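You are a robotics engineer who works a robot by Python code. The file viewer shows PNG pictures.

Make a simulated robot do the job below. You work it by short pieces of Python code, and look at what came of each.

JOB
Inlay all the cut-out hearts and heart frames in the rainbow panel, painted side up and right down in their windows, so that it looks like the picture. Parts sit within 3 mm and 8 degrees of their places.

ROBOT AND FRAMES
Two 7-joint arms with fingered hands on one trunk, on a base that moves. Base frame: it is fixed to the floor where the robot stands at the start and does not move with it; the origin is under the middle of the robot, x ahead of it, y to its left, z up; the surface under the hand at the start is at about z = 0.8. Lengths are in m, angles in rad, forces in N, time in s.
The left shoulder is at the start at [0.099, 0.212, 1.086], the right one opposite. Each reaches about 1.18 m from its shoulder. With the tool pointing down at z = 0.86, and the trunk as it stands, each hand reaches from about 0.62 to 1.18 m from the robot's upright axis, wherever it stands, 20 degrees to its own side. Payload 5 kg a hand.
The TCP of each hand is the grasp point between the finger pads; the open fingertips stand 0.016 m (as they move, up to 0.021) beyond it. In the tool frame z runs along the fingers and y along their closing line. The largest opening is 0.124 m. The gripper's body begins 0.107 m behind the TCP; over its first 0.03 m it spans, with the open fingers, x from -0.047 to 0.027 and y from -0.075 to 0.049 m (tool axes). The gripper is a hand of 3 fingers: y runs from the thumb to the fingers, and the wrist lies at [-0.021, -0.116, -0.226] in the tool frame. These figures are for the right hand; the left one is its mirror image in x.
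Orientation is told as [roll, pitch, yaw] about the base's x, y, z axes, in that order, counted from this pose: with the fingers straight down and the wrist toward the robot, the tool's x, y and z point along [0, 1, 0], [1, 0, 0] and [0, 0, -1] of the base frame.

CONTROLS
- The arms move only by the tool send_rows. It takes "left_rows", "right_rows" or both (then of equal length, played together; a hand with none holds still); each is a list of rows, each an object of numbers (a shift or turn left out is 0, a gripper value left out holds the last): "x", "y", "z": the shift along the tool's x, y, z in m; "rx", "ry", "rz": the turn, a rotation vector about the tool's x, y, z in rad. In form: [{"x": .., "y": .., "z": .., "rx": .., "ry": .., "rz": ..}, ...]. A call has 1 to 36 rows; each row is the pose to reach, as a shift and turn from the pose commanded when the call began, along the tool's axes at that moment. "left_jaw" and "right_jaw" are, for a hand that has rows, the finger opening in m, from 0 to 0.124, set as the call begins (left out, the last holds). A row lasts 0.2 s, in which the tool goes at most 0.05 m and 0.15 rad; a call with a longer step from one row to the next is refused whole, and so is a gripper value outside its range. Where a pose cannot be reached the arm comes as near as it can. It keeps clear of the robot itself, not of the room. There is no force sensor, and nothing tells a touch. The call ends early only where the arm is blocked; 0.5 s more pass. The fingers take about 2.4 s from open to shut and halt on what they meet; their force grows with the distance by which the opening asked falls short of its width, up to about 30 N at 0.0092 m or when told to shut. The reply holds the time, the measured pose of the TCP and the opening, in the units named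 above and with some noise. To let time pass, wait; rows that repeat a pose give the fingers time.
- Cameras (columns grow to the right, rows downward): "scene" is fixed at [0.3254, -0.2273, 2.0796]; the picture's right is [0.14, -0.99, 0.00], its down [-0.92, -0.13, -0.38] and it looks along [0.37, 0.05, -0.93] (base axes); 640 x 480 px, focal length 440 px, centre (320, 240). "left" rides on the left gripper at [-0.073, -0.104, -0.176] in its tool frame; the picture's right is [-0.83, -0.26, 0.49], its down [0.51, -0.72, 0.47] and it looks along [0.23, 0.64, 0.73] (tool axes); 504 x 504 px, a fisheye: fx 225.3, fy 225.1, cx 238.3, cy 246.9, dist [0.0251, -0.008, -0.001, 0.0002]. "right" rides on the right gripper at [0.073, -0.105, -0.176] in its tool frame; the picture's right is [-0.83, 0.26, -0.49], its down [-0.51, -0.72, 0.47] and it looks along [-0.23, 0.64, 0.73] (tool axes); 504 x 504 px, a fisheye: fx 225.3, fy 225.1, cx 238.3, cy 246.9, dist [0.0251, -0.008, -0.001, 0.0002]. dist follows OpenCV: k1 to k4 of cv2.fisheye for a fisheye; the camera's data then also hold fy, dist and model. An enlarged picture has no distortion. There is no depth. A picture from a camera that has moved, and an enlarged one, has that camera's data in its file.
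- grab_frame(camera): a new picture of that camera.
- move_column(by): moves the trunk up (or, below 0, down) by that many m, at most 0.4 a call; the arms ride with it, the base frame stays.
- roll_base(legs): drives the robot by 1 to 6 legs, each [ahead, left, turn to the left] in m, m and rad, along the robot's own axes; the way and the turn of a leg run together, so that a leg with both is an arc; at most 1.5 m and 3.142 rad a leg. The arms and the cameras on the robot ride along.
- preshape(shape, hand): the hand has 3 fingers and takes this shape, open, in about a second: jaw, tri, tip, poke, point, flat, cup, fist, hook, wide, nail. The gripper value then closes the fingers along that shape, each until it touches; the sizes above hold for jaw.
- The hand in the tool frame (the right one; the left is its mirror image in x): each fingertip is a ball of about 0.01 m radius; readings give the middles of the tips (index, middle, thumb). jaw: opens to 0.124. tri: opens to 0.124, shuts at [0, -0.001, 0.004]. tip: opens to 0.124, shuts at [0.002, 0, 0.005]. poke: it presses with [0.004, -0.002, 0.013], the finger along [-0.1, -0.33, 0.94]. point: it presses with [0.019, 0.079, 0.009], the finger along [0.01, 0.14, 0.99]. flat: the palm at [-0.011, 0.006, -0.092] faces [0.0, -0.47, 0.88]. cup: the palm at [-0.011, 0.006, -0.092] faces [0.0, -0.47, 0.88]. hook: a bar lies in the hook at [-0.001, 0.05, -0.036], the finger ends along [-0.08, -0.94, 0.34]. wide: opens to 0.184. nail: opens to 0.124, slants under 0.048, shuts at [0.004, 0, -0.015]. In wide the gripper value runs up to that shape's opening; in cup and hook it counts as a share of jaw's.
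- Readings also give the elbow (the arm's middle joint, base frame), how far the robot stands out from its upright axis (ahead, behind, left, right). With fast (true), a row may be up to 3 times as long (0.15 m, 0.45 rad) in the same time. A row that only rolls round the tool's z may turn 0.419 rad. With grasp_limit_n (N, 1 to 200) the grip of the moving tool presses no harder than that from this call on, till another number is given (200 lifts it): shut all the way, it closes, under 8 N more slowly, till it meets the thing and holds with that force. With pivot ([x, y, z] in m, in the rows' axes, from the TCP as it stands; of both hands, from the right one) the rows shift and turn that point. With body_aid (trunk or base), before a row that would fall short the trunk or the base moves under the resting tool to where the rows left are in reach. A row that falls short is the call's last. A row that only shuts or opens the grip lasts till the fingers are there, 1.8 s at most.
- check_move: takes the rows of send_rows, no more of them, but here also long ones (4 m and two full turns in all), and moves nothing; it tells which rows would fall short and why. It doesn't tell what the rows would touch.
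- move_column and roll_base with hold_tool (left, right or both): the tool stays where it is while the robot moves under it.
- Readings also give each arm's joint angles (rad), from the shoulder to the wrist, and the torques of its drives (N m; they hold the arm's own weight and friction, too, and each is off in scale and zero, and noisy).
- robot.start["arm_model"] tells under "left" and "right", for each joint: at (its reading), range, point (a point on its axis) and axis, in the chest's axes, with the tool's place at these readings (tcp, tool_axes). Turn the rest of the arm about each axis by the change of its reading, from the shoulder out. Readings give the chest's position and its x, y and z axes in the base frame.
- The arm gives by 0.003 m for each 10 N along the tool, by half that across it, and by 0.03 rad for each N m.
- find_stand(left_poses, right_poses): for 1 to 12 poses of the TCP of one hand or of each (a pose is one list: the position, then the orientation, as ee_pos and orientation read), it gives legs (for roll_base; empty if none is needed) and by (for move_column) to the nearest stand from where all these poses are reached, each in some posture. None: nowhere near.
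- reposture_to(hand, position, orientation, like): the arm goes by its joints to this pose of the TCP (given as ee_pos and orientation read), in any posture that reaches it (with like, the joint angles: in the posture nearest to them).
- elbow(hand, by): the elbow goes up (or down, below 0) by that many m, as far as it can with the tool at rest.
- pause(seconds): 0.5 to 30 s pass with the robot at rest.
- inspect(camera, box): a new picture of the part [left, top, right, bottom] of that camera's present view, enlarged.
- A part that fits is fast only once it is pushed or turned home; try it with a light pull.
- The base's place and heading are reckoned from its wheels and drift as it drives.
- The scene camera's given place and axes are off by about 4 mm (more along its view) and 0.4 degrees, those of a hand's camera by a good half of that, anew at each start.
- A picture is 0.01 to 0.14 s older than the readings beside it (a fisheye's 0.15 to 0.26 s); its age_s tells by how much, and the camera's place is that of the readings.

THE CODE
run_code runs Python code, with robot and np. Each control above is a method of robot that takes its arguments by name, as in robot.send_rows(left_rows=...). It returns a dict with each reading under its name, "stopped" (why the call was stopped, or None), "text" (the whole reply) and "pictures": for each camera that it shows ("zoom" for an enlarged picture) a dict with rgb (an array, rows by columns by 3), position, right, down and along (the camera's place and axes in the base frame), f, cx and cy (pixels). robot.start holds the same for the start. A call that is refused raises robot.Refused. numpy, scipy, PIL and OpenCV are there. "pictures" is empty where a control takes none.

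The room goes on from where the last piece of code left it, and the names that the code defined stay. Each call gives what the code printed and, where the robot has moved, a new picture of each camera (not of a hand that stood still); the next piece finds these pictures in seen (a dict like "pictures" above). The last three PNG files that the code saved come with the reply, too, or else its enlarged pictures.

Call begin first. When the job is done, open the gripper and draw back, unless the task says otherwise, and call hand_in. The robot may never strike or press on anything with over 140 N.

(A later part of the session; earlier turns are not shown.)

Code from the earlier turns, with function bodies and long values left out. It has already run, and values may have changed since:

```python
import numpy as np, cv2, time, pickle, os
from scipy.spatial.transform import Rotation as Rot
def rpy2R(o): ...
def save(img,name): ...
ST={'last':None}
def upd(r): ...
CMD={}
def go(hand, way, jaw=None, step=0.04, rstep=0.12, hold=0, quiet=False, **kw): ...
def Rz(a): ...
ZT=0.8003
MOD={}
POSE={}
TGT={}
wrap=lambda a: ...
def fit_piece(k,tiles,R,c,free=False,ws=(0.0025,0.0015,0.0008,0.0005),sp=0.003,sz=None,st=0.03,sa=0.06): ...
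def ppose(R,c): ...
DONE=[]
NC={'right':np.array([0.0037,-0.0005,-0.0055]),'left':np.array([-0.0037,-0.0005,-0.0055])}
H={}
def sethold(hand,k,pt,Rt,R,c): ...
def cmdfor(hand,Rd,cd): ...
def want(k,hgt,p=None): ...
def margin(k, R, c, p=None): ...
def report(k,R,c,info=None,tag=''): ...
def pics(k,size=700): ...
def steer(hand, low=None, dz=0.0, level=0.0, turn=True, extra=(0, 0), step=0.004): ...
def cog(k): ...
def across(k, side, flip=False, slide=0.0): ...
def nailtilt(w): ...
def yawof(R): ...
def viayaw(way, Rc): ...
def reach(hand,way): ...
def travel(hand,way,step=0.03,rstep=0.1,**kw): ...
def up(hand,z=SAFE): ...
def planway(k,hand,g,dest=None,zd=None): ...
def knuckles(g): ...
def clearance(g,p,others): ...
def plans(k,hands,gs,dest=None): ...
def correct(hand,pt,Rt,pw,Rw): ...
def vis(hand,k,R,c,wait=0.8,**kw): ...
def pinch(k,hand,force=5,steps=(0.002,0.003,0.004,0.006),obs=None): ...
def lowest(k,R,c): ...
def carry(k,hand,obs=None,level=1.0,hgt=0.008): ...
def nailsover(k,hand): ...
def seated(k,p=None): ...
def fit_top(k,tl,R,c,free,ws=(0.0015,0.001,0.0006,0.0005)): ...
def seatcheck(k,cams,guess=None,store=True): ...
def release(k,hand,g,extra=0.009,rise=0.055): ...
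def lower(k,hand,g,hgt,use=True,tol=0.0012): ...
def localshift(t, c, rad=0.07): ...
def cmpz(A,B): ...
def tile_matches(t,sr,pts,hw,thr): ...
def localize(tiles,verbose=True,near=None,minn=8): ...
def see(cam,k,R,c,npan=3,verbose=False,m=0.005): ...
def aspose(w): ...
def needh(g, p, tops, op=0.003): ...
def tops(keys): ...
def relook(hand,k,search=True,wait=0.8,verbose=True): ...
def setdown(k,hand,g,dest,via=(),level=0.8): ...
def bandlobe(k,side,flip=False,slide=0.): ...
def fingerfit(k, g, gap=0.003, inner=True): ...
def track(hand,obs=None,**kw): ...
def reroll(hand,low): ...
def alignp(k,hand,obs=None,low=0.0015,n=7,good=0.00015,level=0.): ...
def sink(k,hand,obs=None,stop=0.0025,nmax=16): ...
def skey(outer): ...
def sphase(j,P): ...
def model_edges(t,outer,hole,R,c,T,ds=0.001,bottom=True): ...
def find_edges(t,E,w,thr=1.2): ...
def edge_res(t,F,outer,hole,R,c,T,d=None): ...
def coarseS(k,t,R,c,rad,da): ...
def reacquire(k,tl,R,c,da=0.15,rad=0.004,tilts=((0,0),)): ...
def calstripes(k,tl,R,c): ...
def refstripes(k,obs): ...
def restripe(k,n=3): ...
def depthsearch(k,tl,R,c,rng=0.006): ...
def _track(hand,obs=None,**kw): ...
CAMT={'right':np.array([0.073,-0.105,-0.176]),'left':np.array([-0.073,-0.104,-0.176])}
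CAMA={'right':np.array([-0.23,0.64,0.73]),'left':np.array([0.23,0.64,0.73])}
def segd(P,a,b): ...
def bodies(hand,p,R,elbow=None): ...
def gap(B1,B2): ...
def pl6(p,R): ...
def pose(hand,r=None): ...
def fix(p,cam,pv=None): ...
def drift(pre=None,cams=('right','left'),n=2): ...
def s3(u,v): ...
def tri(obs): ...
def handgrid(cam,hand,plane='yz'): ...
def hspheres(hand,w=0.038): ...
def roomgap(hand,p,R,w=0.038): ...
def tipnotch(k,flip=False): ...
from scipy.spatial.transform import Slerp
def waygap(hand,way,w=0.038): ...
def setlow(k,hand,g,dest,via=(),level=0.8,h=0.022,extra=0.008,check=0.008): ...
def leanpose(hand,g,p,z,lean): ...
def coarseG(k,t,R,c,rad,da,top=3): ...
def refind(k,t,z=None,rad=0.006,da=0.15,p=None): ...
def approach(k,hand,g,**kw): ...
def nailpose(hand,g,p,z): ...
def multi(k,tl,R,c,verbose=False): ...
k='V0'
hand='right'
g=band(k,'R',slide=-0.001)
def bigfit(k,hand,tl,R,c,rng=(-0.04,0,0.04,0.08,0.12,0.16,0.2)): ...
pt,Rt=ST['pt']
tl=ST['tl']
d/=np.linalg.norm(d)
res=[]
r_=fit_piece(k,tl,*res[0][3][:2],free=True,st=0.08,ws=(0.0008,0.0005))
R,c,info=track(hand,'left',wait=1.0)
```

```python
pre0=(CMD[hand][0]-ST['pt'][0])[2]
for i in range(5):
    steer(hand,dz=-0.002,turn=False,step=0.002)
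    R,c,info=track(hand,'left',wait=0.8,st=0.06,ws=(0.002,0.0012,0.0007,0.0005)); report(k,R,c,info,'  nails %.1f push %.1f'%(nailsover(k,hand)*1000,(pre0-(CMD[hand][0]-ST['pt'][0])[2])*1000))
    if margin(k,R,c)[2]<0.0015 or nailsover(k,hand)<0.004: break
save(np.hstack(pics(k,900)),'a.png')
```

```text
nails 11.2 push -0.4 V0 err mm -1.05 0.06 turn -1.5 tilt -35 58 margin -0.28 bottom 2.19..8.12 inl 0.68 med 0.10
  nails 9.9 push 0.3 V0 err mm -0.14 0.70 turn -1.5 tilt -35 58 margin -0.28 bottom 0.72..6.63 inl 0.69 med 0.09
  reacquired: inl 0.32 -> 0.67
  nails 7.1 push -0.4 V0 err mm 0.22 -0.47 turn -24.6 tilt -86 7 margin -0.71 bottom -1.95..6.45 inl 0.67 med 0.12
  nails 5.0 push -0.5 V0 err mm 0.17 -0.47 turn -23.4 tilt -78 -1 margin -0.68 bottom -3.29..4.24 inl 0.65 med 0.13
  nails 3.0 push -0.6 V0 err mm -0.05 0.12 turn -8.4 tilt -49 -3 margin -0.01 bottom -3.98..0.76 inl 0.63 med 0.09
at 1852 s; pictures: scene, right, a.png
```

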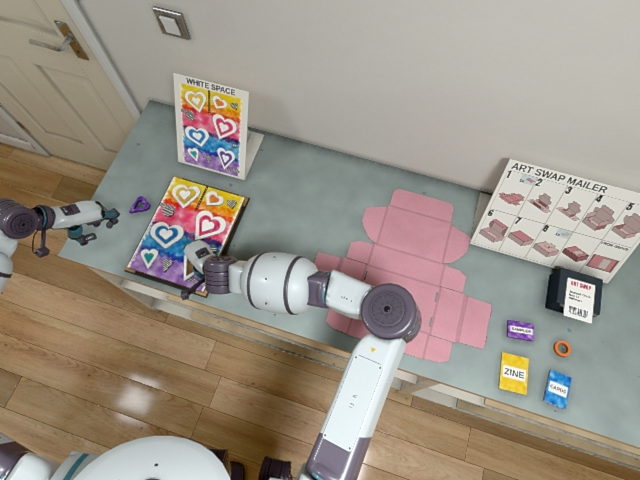

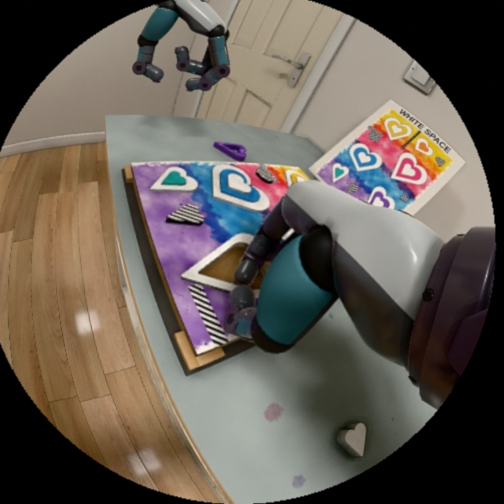

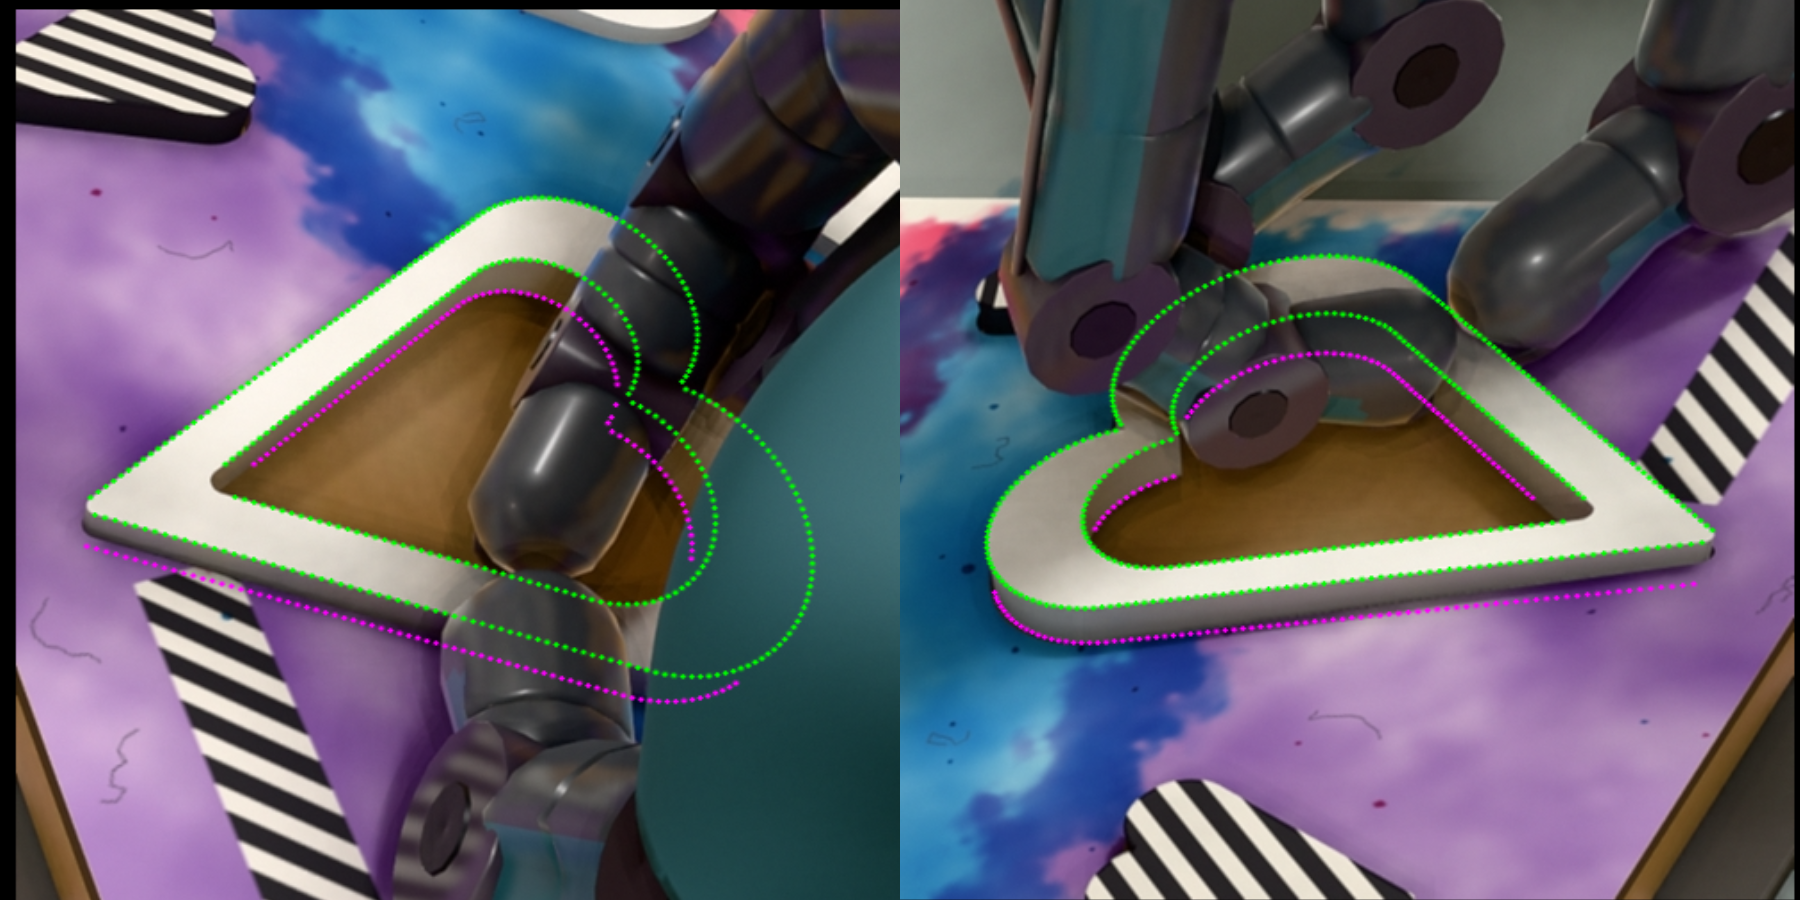

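```python
for i in range(2):
    pc,Rc=CMD[hand]; go(hand,[(pc-[0,0,0.001],Rc)],quiet=True)
    R,c,info=track(hand,'left',wait=0.8,st=0.06,ws=(0.002,0.0012,0.0007,0.0005)); report(k,R,c,info,'  nails %.1f push %.1f'%(nailsover(k,hand)*1000,(pre0-(CMD[hand][0]-ST['pt'][0])[2])*1000))
    if margin(k,R,c)[2]<-0.0005 or nailsover(k,hand)<0.0015: break
a0=pics(k,400)
if margin(k,R,c)[2]<-0.0003:
    release(k,hand,g,extra=0.006)
    travel('right',[(np.array([0.76,0.03,0.90]),rpy2R([0,0,0.6]))]); upd(robot.pause(seconds=1.0))
    print(seatcheck(k,['right','left','scene'])); a0+=pics(k,400)
save(np.hstack(a0),'a.png')
```

```text
nails 2.1 push -0.4 V0 err mm -0.16 0.13 turn -10.8 tilt -37 -15 margin -0.16 bottom -3.89..-0.28 inl 0.61 med 0.11
  nails 1.4 push -0.1 V0 err mm -0.11 0.48 turn -1.2 tilt -13 -11 margin -0.07 bottom -3.95..-2.60 inl 0.59 med 0.09
  seat V0 err mm -0.18 0.53 turn 0.6 tilt -1 -1 margin -0.10 bottom -3.91..-3.84 inl 1.00 med 0.09
  over the floor 0.09..0.16 mm ['right', 'left', 'scene']
True
at 1862 s; pictures: scene, right, a.png
```

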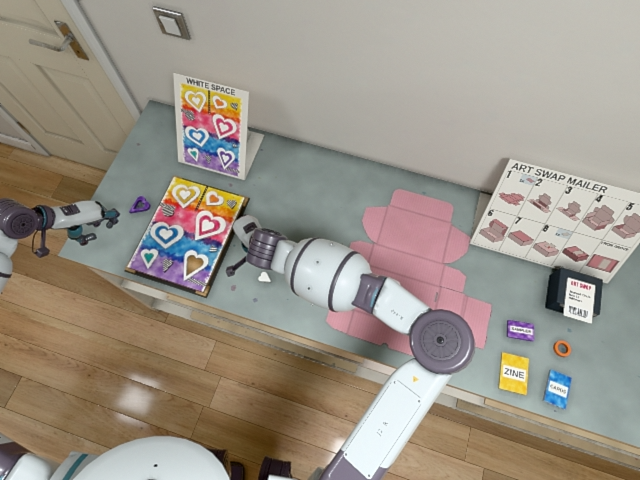

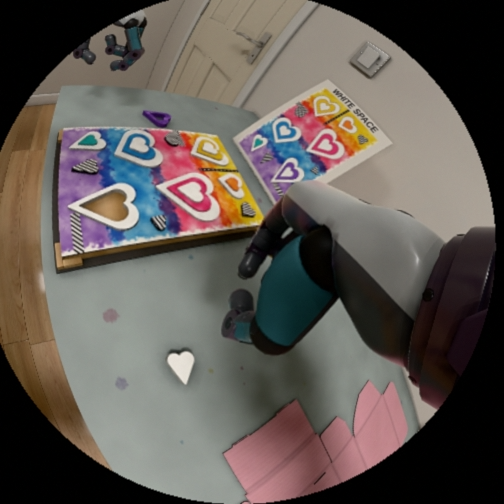

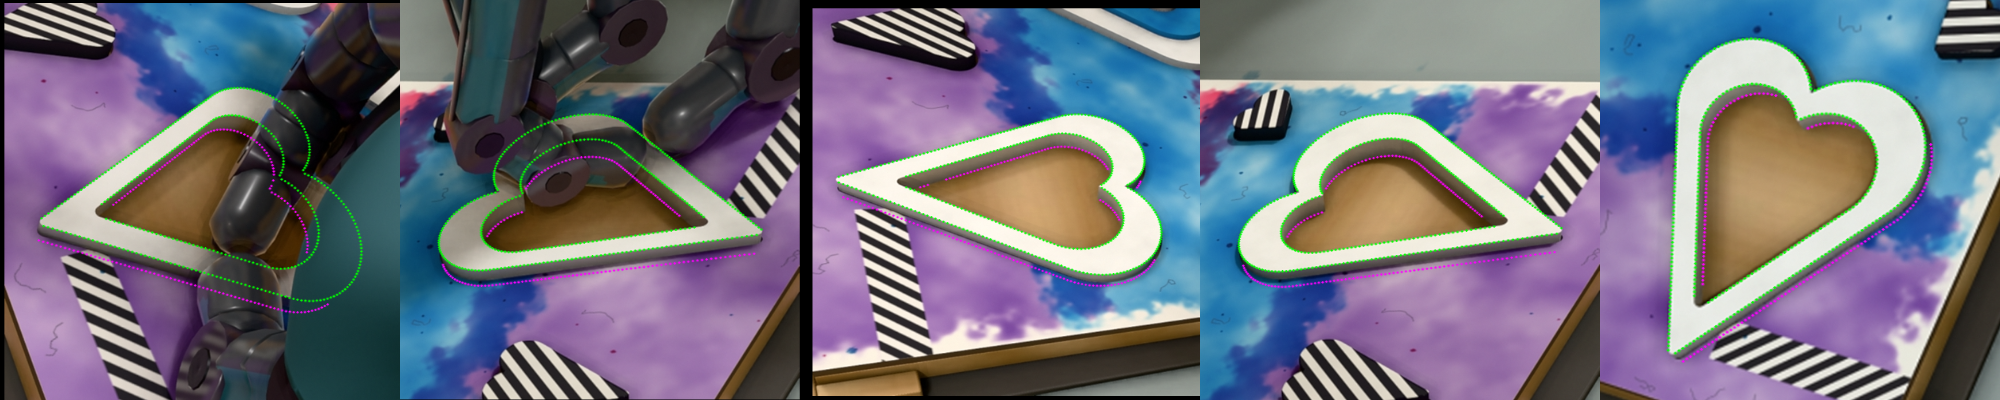

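```python
travel('right',[(np.array([0.84,-0.20,0.92]),rpy2R([0,0,0.4]))])
k='V1'; gs=[across(k,s,f) for s in 'LR' for f in (False,True)]+[bandlobe(k,'R'),bandlobe(k,'L')]
plans(k,['left'],gs); print([(g_['name'],round(g_['w']*1000,1),needh(g_,TGT[k],tops([d for d in DONE if d[0]!='V']))) for g_ in gs])
print(np.round(MOD[k]['outer']*1000,1),np.round(MOD[k]['hole']*1000,1),cog(k))
```

```text
V1 left acrossL w 51 cog 2 tip 41 yaw -1.80 -> -1.35 pick 403 V2 place 7 S4 OK
V1 left acrossLf w 51 cog 2 tip 41 yaw 1.34 -> 1.79 pick 401 V2 place 9 S4 OK
V1 left acrossR w 52 cog -2 tip 40 yaw 0.33 -> 0.78 pick 428 V2 place 31 B0 OK
V1 left acrossRf w 52 cog -2 tip 40 yaw -2.81 -> -2.36 pick 429 V2 place 29 B0 left hand would fall short: row 3, 4, 5 (row 3: joint 3, 6 at its end (1 is at the shoulder); short by 0.027 m and 0.332 rad; anot
V1 left bandR w 8 cog 2 tip 24 yaw 0.33 -> 0.78 pick 430 V2 place 51 S4 OK
V1 left bandL w 7 cog -1 tip 24 yaw -1.80 -> -1.35 pick 446 V2 place 9 S4 OK
[('acrossL', np.float64(50.8), (0.0, None)), ('acrossLf', np.float64(50.8), (0.0, None)), ('acrossR', np.float64(52.2), (0.0, None)), ('acrossRf', np.float64(52.2), (0.0, None)), ('bandR', np.float64(7.6), (0.0, None)), ('bandL', np.float64(6.9), (0.0, None))]
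[ 17.2  12.7  13.6  14.9 -12.3  16.  -37.2   0.2] [  9.8   7.3   8.2   8.5  -7.    9.6 -22.2   0.1] [ 0.0067 -0.0012]
at 1865 s; pictures: scene, right
```

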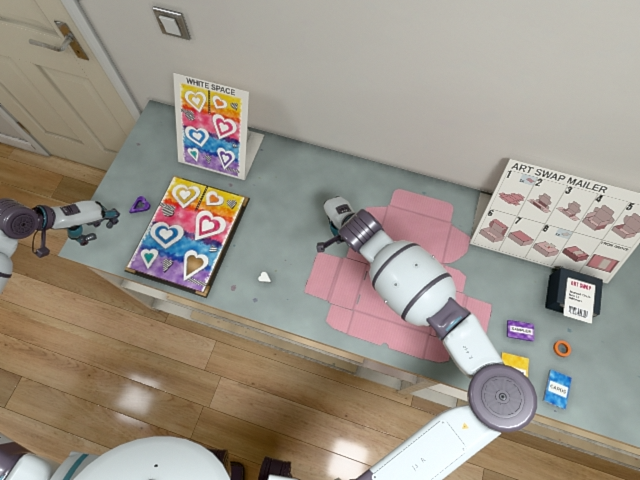

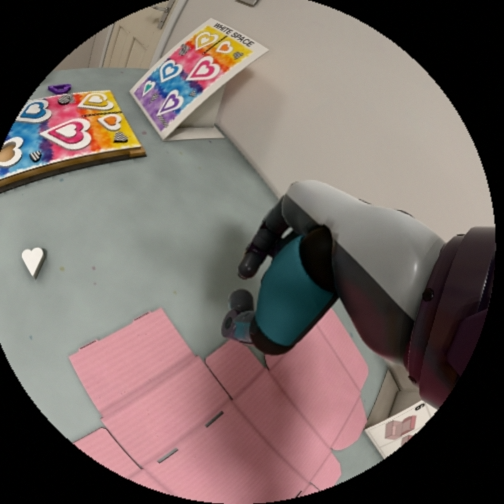

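```python
hand='left'; g=across(k,'R'); ST['goodinl']={}; ST['locked']=None
info=approach(k,hand,g,extra=0.006,maxw=0.051)
lower(k,hand,g,0.0071,tol=0.0008)
save(np.hstack(pics(k,800)),'a.png'); print(ST['last']['left_fingertips'])
```

```text
seen V1 [ 0.8841  0.4421 -0.7046] moved [-0.027  -0.235   0.5575] inl 0.71 med 0.29 loc (89, array([ 1.2, -1.6,  0.8]))
  at 17.9 nails off [ 0.3934 -0.0767 -0.1416] part moved [-0.0298  0.0142 -0.7396] inl 0.69 grip 0.0505
  at 7.1 nails off [-0.3116 -0.5507  0.3923] part moved [ 0.6782  0.3761 -2.4576] inl 0.66 grip 0.0505
[[-0.0032, 0.0355, -0.0122], [0.0126, -0.0036, -0.0574], [-0.0031, -0.0361, -0.0145]]
at 1873 s; pictures: scene, left, a.png
```

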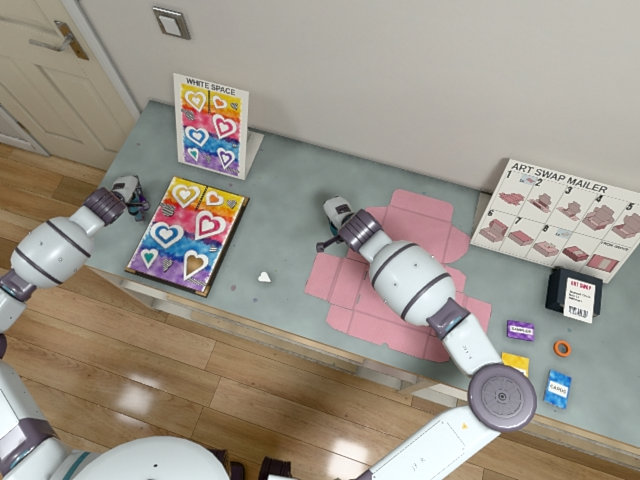

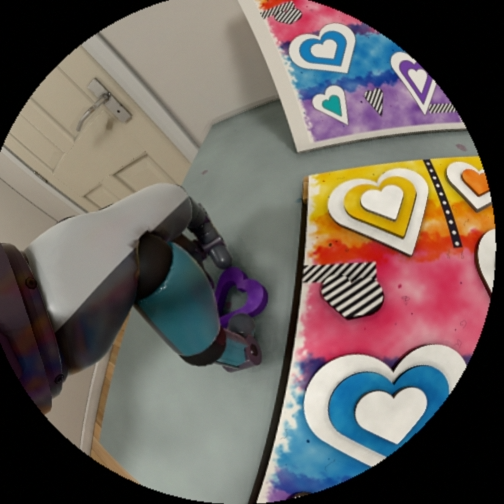

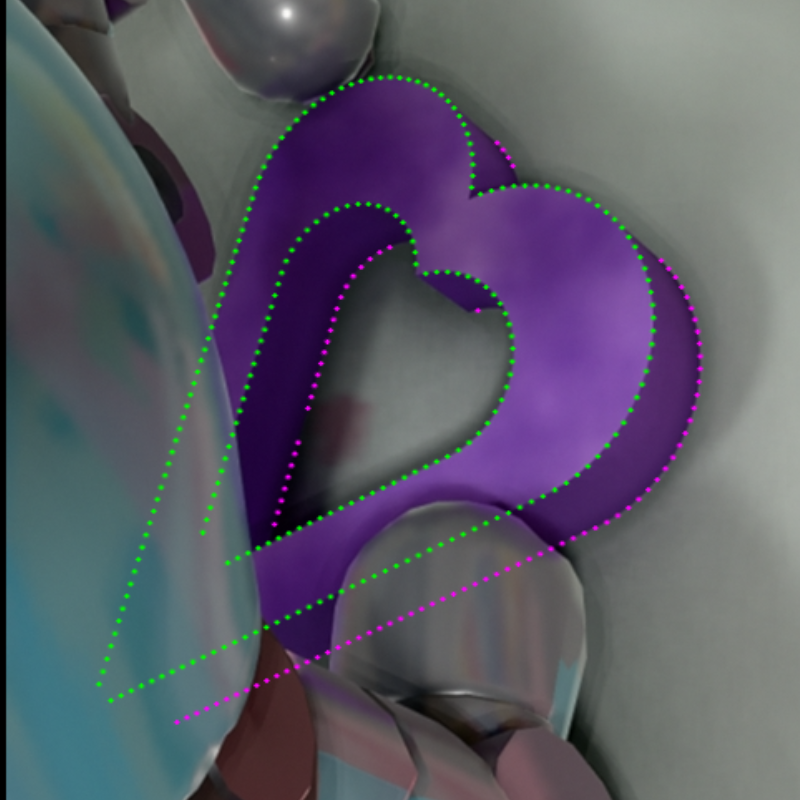

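```python
ims=pinch(k,hand,force=5,steps=(0.003,0.004,0.005))
save(np.hstack(ims),'a.png')
```

```text
seen V1 [ 0.8853  0.4424 -0.7095] moved [ 1.2392  0.3373 -4.9083] inl 0.62 med 0.29 loc (91, array([ 0.5, -0.6,  0.4]))
  grip 0.0438 [[-0.0043, 0.0318, -0.015], [0.0133, -0.0052, -0.0678], [-0.0024, -0.0335, -0.0159]]
  lift: nails 10.3 bottom 0.5..3.2 tilt(tool x,y) [-0.041  0.025] in hand [ 4.7 -6.1 -8.1] inl 0.63 grip 0.0433
  lift: nails 14.1 bottom 4.5..7.3 tilt(tool x,y) [-0.043  0.027] in hand [ 4.6 -6.1 -8.2] inl 0.64 grip 0.0433
  lift: nails 19.7 bottom 8.8..13.1 tilt(tool x,y) [-0.057  0.049] in hand [ 4.6 -5.7 -7.5] inl 0.62 grip 0.0423
at 1879 s; pictures: scene, left, a.png
```

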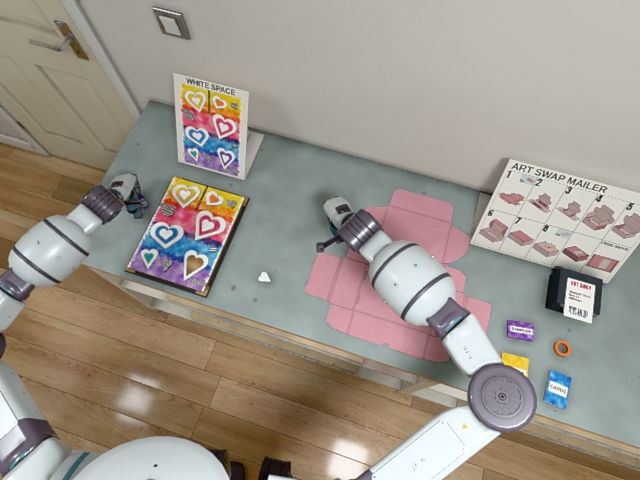

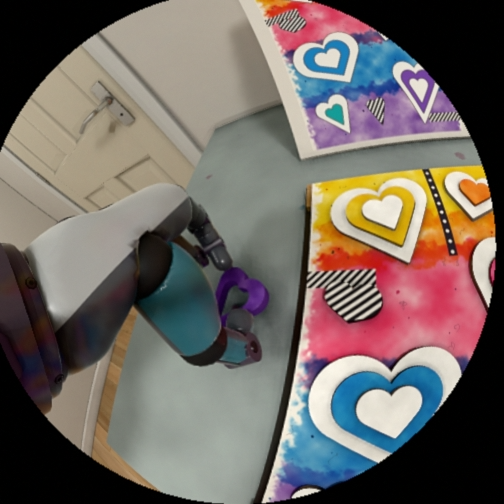

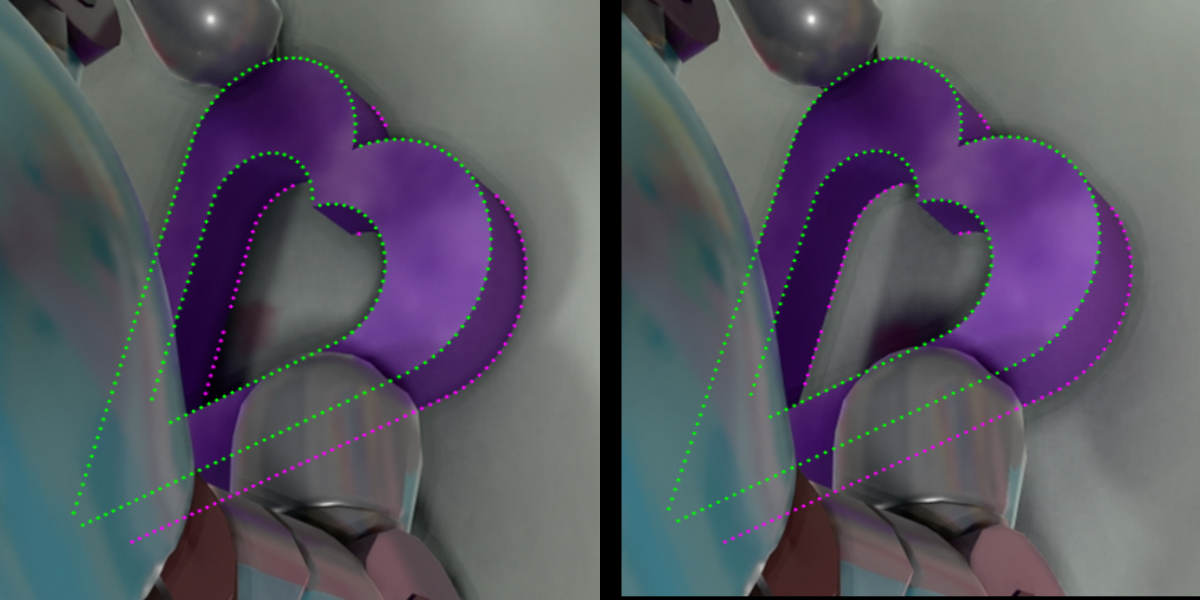

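```python
for i in range(4):
    R,c,info=track(hand,wait=1.5,st=0.06); pt,Rt=ST['pt']; lo=lowest(k,R,c); print((Rt.T@R[:,2])[:2],H[hand]['c']*1000,round(info['inl'],2),(np.array(lo)-ZT)*1000,ST['last']['left_grip_width'],ST['last']['left_fingertips'][::2])
save(np.hstack(pics(k,800)),'a.png')
```

```text
[-0.0583  0.0494] [ 4.5712 -5.6917 -7.5076] 0.61 [ 8.7221 13.0416] 0.0423 [[-0.0026, 0.0322, -0.0144], [-0.0044, -0.0327, -0.0159]]
[-0.0579  0.0507] [ 4.5594 -5.7361 -7.6197] 0.62 [ 8.8507 13.1697] 0.0423 [[-0.0026, 0.0322, -0.0144], [-0.0044, -0.0327, -0.0159]]
[-0.0574  0.0497] [ 4.445  -5.9421 -7.8092] 0.62 [ 9.054  13.3166] 0.0426 [[-0.0026, 0.0322, -0.0144], [-0.0028, -0.033, -0.0164]]
[-0.0583  0.0414] [ 4.5478 -5.8881 -7.6664] 0.61 [ 8.9273 13.0614] 0.0425 [[-0.0026, 0.0322, -0.0144], [-0.0028, -0.033, -0.0164]]
at 1885 s; pictures: scene, a.png
```

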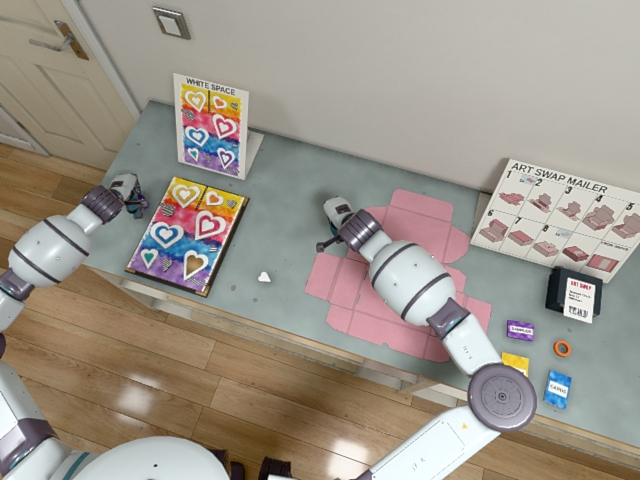

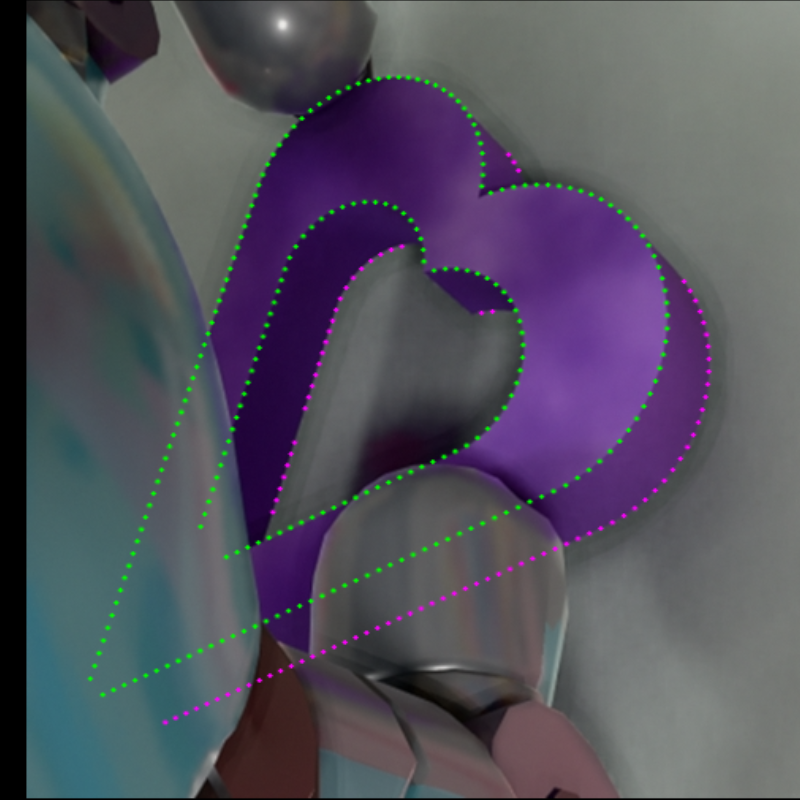

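```python
R,c,_=ST['fit']; Rd,cd=want(k,0.009); ax=np.cross(R[:,2],[0,0,1]); Rk=Rot.from_rotvec(ax*0.85).as_matrix()@R; Rd=Rz(wrap(TGT[k][2]-ppose(Rk,c)[2]))@Rk
pc,Rc=CMD[hand]; travel(hand,[(pc+[0,0,0.86-c[2]],Rc),cmdfor(hand,Rd,np.r_[cd[:2],0.86]),cmdfor(hand,Rd,cd)],step=0.015,rstep=0.06)
R,c,info=track(hand,None,wait=1.2,st=0.08,ws=(0.0025,0.0015,0.001,0.0006,0.0005)); report(k,R,c,info,'  over'); a0=pics(k,700)
pl,Rl=pose('left'); BL=bodies('left',pl,Rl,ST['last']['left_elbow'])
for p,rpy in [((0.575,0.095,0.87),(0,-0.42,0.18)),((0.575,0.05,0.87),(0,-0.42,0.18)),((0.58,0.02,0.87),(0,-0.42,0.15)),((0.56,0.06,0.86),(0,-0.55,0.15)),((0.86,-0.04,0.90),(0,0,0.9))]:
    Rr=rpy2R(rpy); p=np.array(p); cp=p+Rr@CAMT['right']; d=c-cp; L=np.linalg.norm(d)
    print(p,rpy,'cam',cp,'az %.2f el %.2f cos %.2f'%(np.arctan2(d[1],d[0]),np.arcsin(-d[2]/L),d@(Rr@CAMA['right'])/L),'gap %.3f'%gap(bodies('right',p,Rr),BL),reach('right',[(np.array([0.66,-0.1,0.92]),rpy2R([0,0,0.2])),(p,Rr)])[1][:90])
save(np.hstack(a0),'a.png')
```

```text
over V1 err mm -1.46 -1.10 turn -0.6 tilt 14 -12 margin -1.35 bottom 8.65..9.89 inl 0.59 med 0.27
[0.575 0.095 0.87 ] (0, -0.42, 0.18) cam [0.397  0.1368 0.9879] az 0.24 el 0.43 cos 0.96 gap 0.005 every row is in reach
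[0.575 0.05  0.87 ] (0, -0.42, 0.18) cam [0.397  0.0918 0.9879] az 0.37 el 0.41 cos 0.91 gap 0.032 every row is in reach
[0.58 0.02 0.87] (0, -0.42, 0.15) cam [0.4033 0.0671 0.9879] az 0.45 el 0.41 cos 0.87 gap 0.050 right hand would fall short: row 2 (row 2: joint 4 at its end (1 is at the shoulder); shor
[0.56 0.06 0.86] (0, -0.55, 0.15) cam [0.3696 0.1051 0.9552] az 0.31 el 0.31 cos 0.92 gap 0.053 right hand would fall short: row 2 (row 2: joint 4 at its end (1 is at the shoulder); shor
[ 0.86 -0.04  0.9 ] (0, 0, 0.9) cam [ 0.7375 -0.0769  1.076 ] az 1.69 el 0.67 cos 0.68 gap 0.127 right hand would fall short: row 2 (row 2: joint 7 at its end (1 is at the shoulder); shor
at 1892 s; pictures: scene, left, a.png
```

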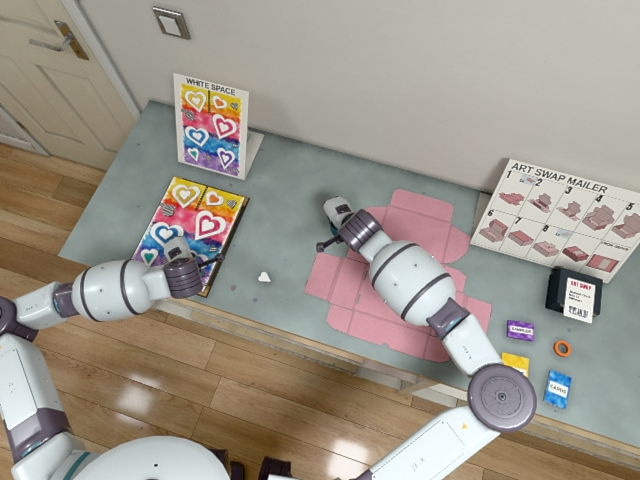

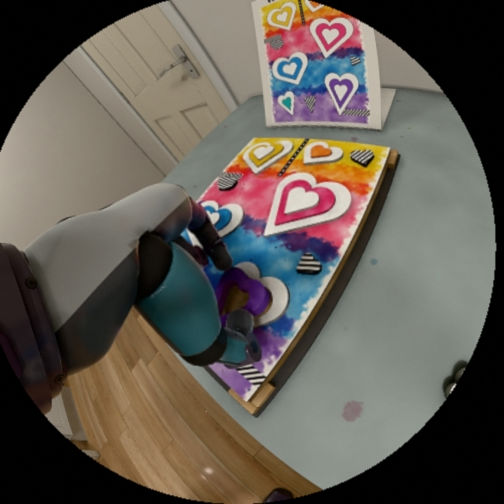

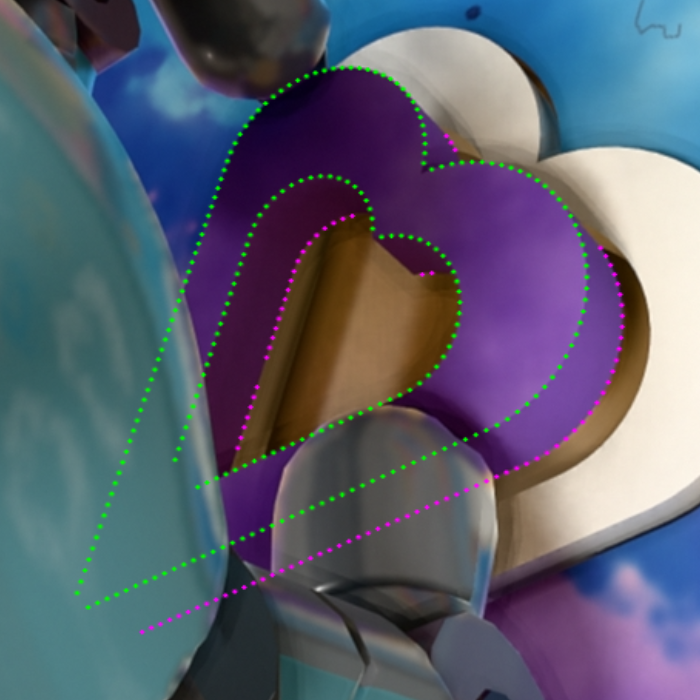

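```python
way=[(np.array([0.66,-0.14,0.92]),rpy2R([0,0,0.2])),(np.array([0.575,0.05,0.87]),rpy2R([0,-0.42,0.18]))]
sl=Slerp([0,1],Rot.from_matrix([way[0][1],way[1][1]])); gs_=[round(gap(bodies('right',way[0][0]*(1-s)+way[1][0]*s,sl(s).as_matrix()),BL),3) for s in np.linspace(0,1,8)]; print(gs_,reach('right',way)); assert min(gs_)>0.025
travel('right',way,step=0.02)
R,c,info=track(hand,'right',wait=1.2); report(k,R,c,info,'two views'); print(len(ST['tl']))
save(np.hstack(pics(k,800)),'a.png')
```

```text
[np.float64(0.146), np.float64(0.127), np.float64(0.11), np.float64(0.089), np.float64(0.067), np.float64(0.05), np.float64(0.038), np.float64(0.032)] (True, 'every row is in reach')
two views V1 err mm -1.00 -1.16 turn -0.3 tilt 12 -12 margin -1.07 bottom 8.34..9.45 inl 0.62 med 0.30
2
at 1898 s; pictures: scene, right, a.png
```

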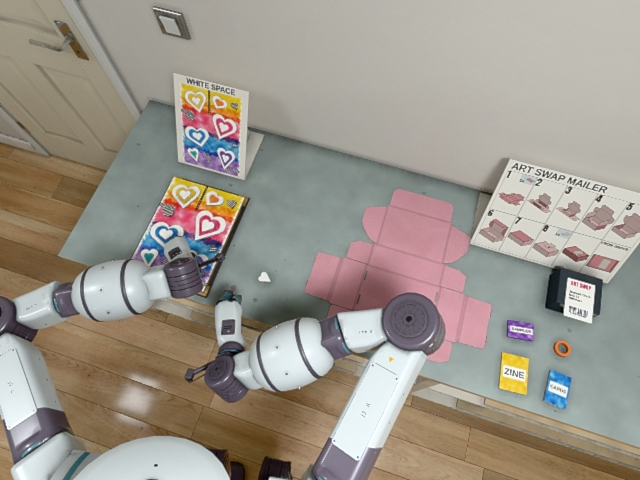

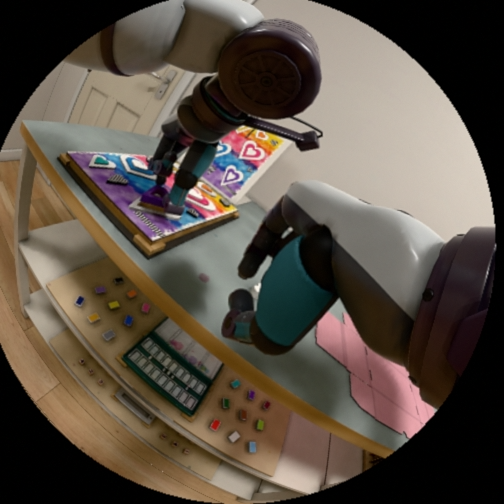

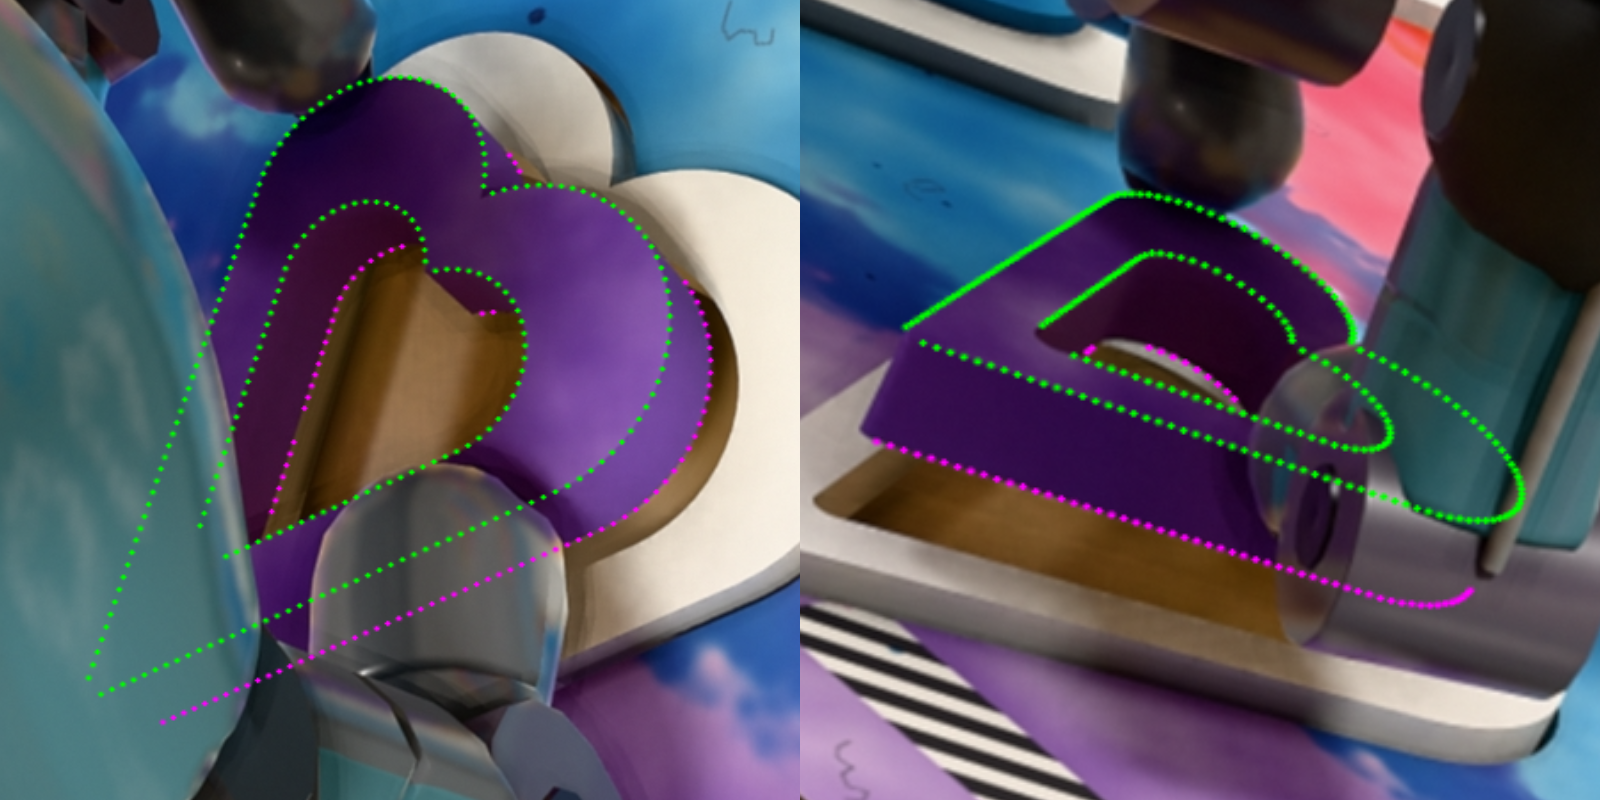

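```python
ok=alignp(k,hand,'right',n=4,level=0.9,good=0.0,low=0.0018); print(ok)
save(np.hstack(pics(k,700)),'a.png')
```

```text
align V1 err mm 0.49 0.03 turn -0.1 tilt 3 -0 margin -0.02 bottom 2.12..2.29 inl 0.62 med 0.28
  shift grid by [ 0.33 -0.36]
  align V1 err mm -0.06 0.70 turn -1.8 tilt 4 -4 margin -0.28 bottom 1.71..2.08 inl 0.63 med 0.27
  shift grid by [ 0.48 -0.47]
  align V1 err mm -0.57 -0.44 turn -2.1 tilt 3 -3 margin -0.29 bottom 2.21..2.52 inl 0.61 med 0.30
  shift grid by [-0.11 -0.29]
  align V1 err mm -0.53 -0.30 turn -3.4 tilt 5 -7 margin -0.18 bottom 1.32..1.90 inl 0.63 med 0.25
False
at 1910 s; pictures: scene, left, a.png
```

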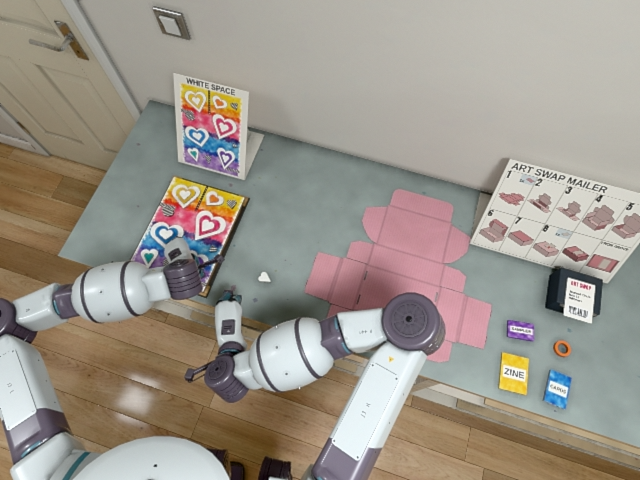

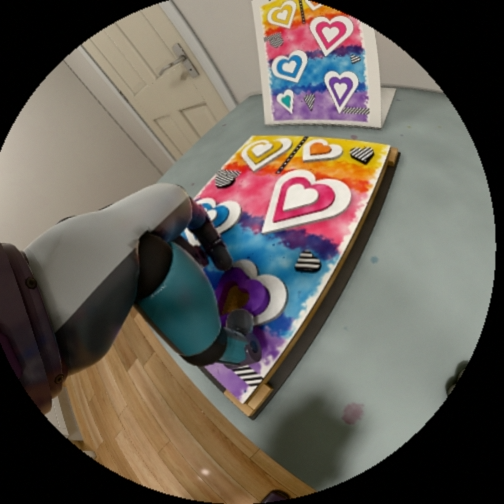

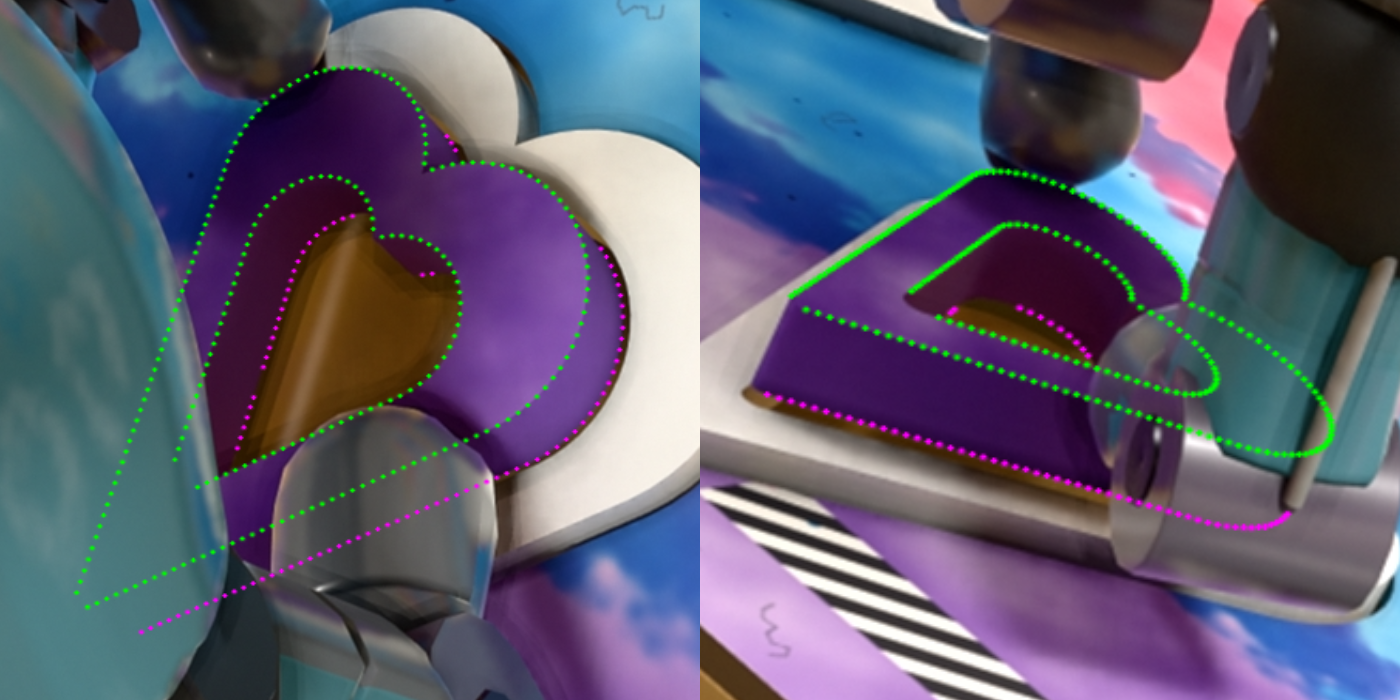

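```python
ent=sink(k,hand,'right',stop=0.0035); print(ent)
save(np.hstack(pics(k,700)),'a.png')
```

```text
down  nails 8.5 push -0.0 V1 err mm -0.47 -0.34 turn -4.4 tilt 5 -7 margin -0.18 bottom -0.73..-0.14 inl 0.56 med 0.29
  down  nails 7.6 push -0.0 V1 err mm -0.60 0.44 turn -3.1 tilt 15 -21 margin -0.18 bottom -2.15..-0.51 inl 0.57 med 0.29
  down  nails 5.7 push 0.1 V1 err mm -0.65 0.44 turn 2.1 tilt 52 -57 margin -0.11 bottom -5.67..-0.67 inl 0.55 med 0.32
  down  nails 4.6 push 0.0 V1 err mm -0.71 0.33 turn -0.3 tilt 71 -79 margin 0.05 bottom -7.53..-0.66 inl 0.55 med 0.28
  down  nails 3.8 push 0.2 V1 err mm -0.57 0.28 turn -1.8 tilt 61 -66 margin 0.06 bottom -7.82..-1.99 inl 0.55 med 0.32
  down  nails 3.0 push 0.4 V1 err mm -0.42 0.13 turn -5.5 tilt 38 -43 margin 0.10 bottom -7.82..-4.07 inl 0.56 med 0.31
True
at 1917 s; pictures: scene, left, a.png
```

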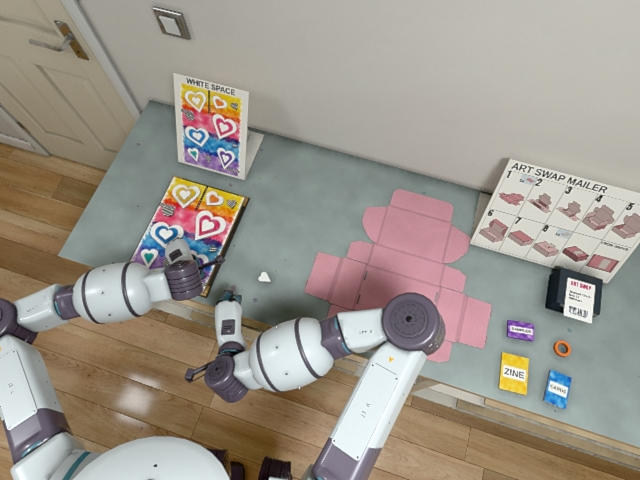

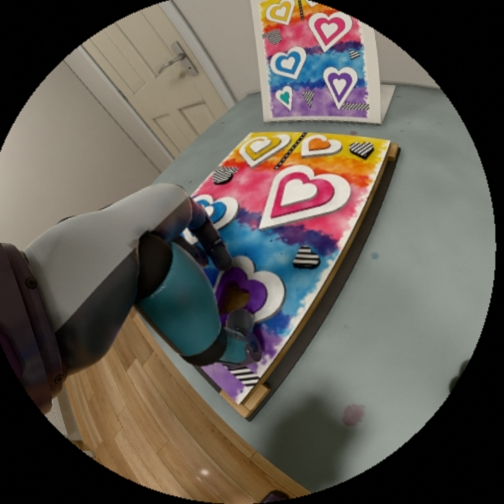

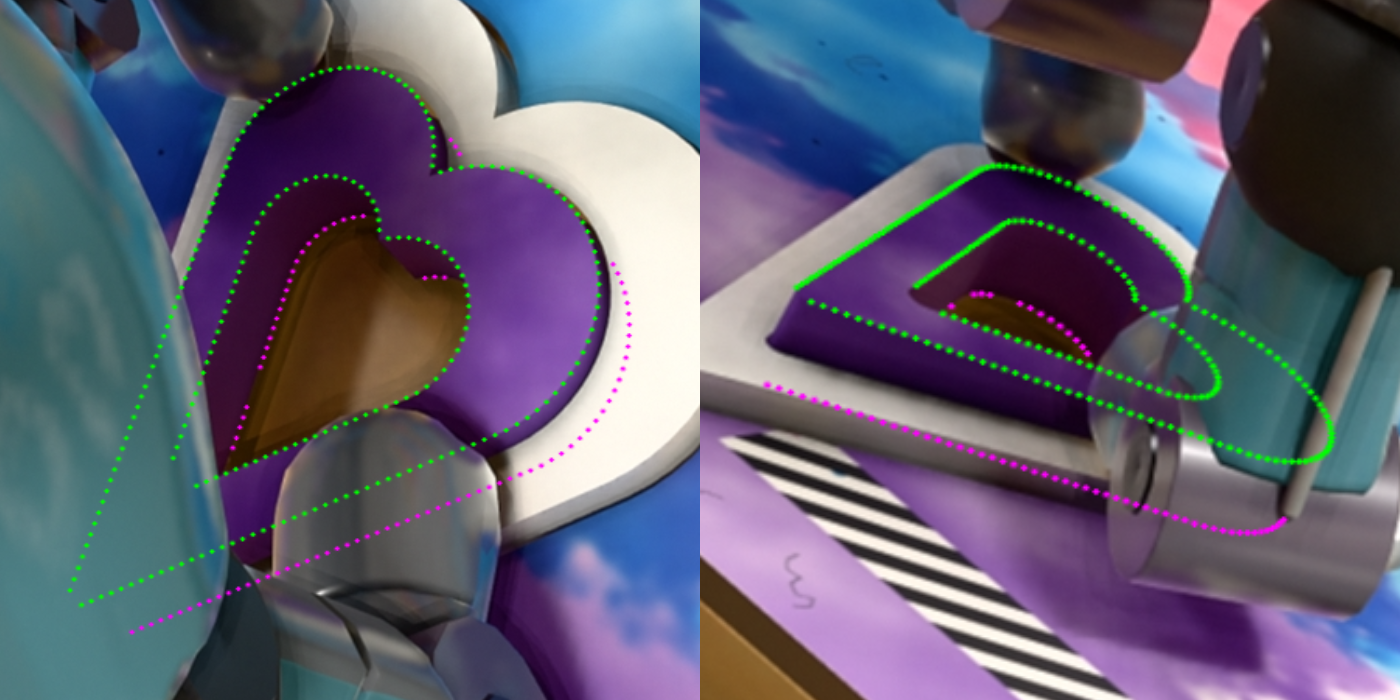

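```python
release(k,hand,g,extra=0.003)
travel('left',[(np.array([0.72,0.30,0.90]),rpy2R([0,0,0.3])),(np.array([0.74,0.47,0.91]),rpy2R([0,0,-0.7]))])
travel('right',[(np.array([0.66,-0.05,0.91]),rpy2R([0,0,0.2])),(np.array([0.74,0.02,0.90]),rpy2R([0,0,0.6]))]); upd(robot.pause(seconds=1.0))
print(seatcheck(k,['right','left','scene'])); a0=pics(k,500)
seatcheck('V0',['right','left','scene'],guess=seated('V0',POSE['V0']),store=False)
save(np.hstack(a0),'a.png')
j='V2'; gs=[across(j,s,f) for s in 'LR' for f in (False,True)]; plans(j,['right','left'],gs); print([(g_['name'],needh(g_,TGT[j],tops([d for d in DONE if d[0]!='V']))) for g_ in gs])
```

```text
seat V1 err mm -0.43 -0.13 turn -6.2 tilt 2 -0 margin -0.04 bottom -7.96..-7.85 inl 0.97 med 0.26
  over the floor -0.06..0.05 mm ['right', 'left', 'scene']
True
  seat V0 err mm -0.16 0.50 turn -0.3 tilt 0 0 margin -0.07 bottom -3.95..-3.93 inl 0.83 med 0.12
  over the floor 0.05..0.07 mm ['right', 'left', 'scene']
V2 right acrossL w 29 cog 2 tip 23 yaw 0.07 -> -1.35 pick 999 None place 15 S4 OK
V2 right acrossLf w 29 cog 2 tip 23 yaw -3.07 -> 1.79 pick 999 None place 17 S4 right hand would fall short: row 5, 6, 7, 8, 11, 12 (row 5: joint 7 at its end (1 is at the shoulder); short by 0.005 m and 2.094 
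V2 right acrossR w 30 cog -2 tip 23 yaw 2.21 -> 0.78 pick 999 None place 45 B0 right hand would fall short: row 2, 3, 4, 5, 6, 7 (row 2: joint 7 at its end (1 is at the shoulder); short by 0.01 m and 0.314 rad
V2 right acrossRf w 30 cog -2 tip 23 yaw -0.94 -> -2.36 pick 999 None place 43 B0 OK
V2 left acrossL w 29 cog 2 tip 23 yaw 0.07 -> -1.35 pick 999 None place 15 S4 left hand would fall short: row 2, 3, 4, 5 (row 2: the arm would meet the other arm; short by 0.056 m and 0.105 rad; another postu
V2 left acrossLf w 29 cog 2 tip 23 yaw -3.07 -> 1.79 pick 999 None place 17 S4 left hand would fall short: row 4 (row 4: the arm would meet the other arm; short by 0.038 m and 0.0 rad; another posture of the a
V2 left acrossR w 30 cog -2 tip 23 yaw 2.21 -> 0.78 pick 999 None place 45 B0 left hand would fall short: row 4, 5, 6, 7, 8, 9 (row 4: the arm would meet the other arm; short by 0.027 m and 0.175 rad; another
V2 left acrossRf w 30 cog -2 tip 23 yaw -0.94 -> -2.36 pick 999 None place 43 B0 OK
[('acrossL', (0.0, None)), ('acrossLf', (0.0, None)), ('acrossR', (0.0, None)), ('acrossRf', (0.0, None))]
at 1929 s; pictures: scene, right, left, a.png
```

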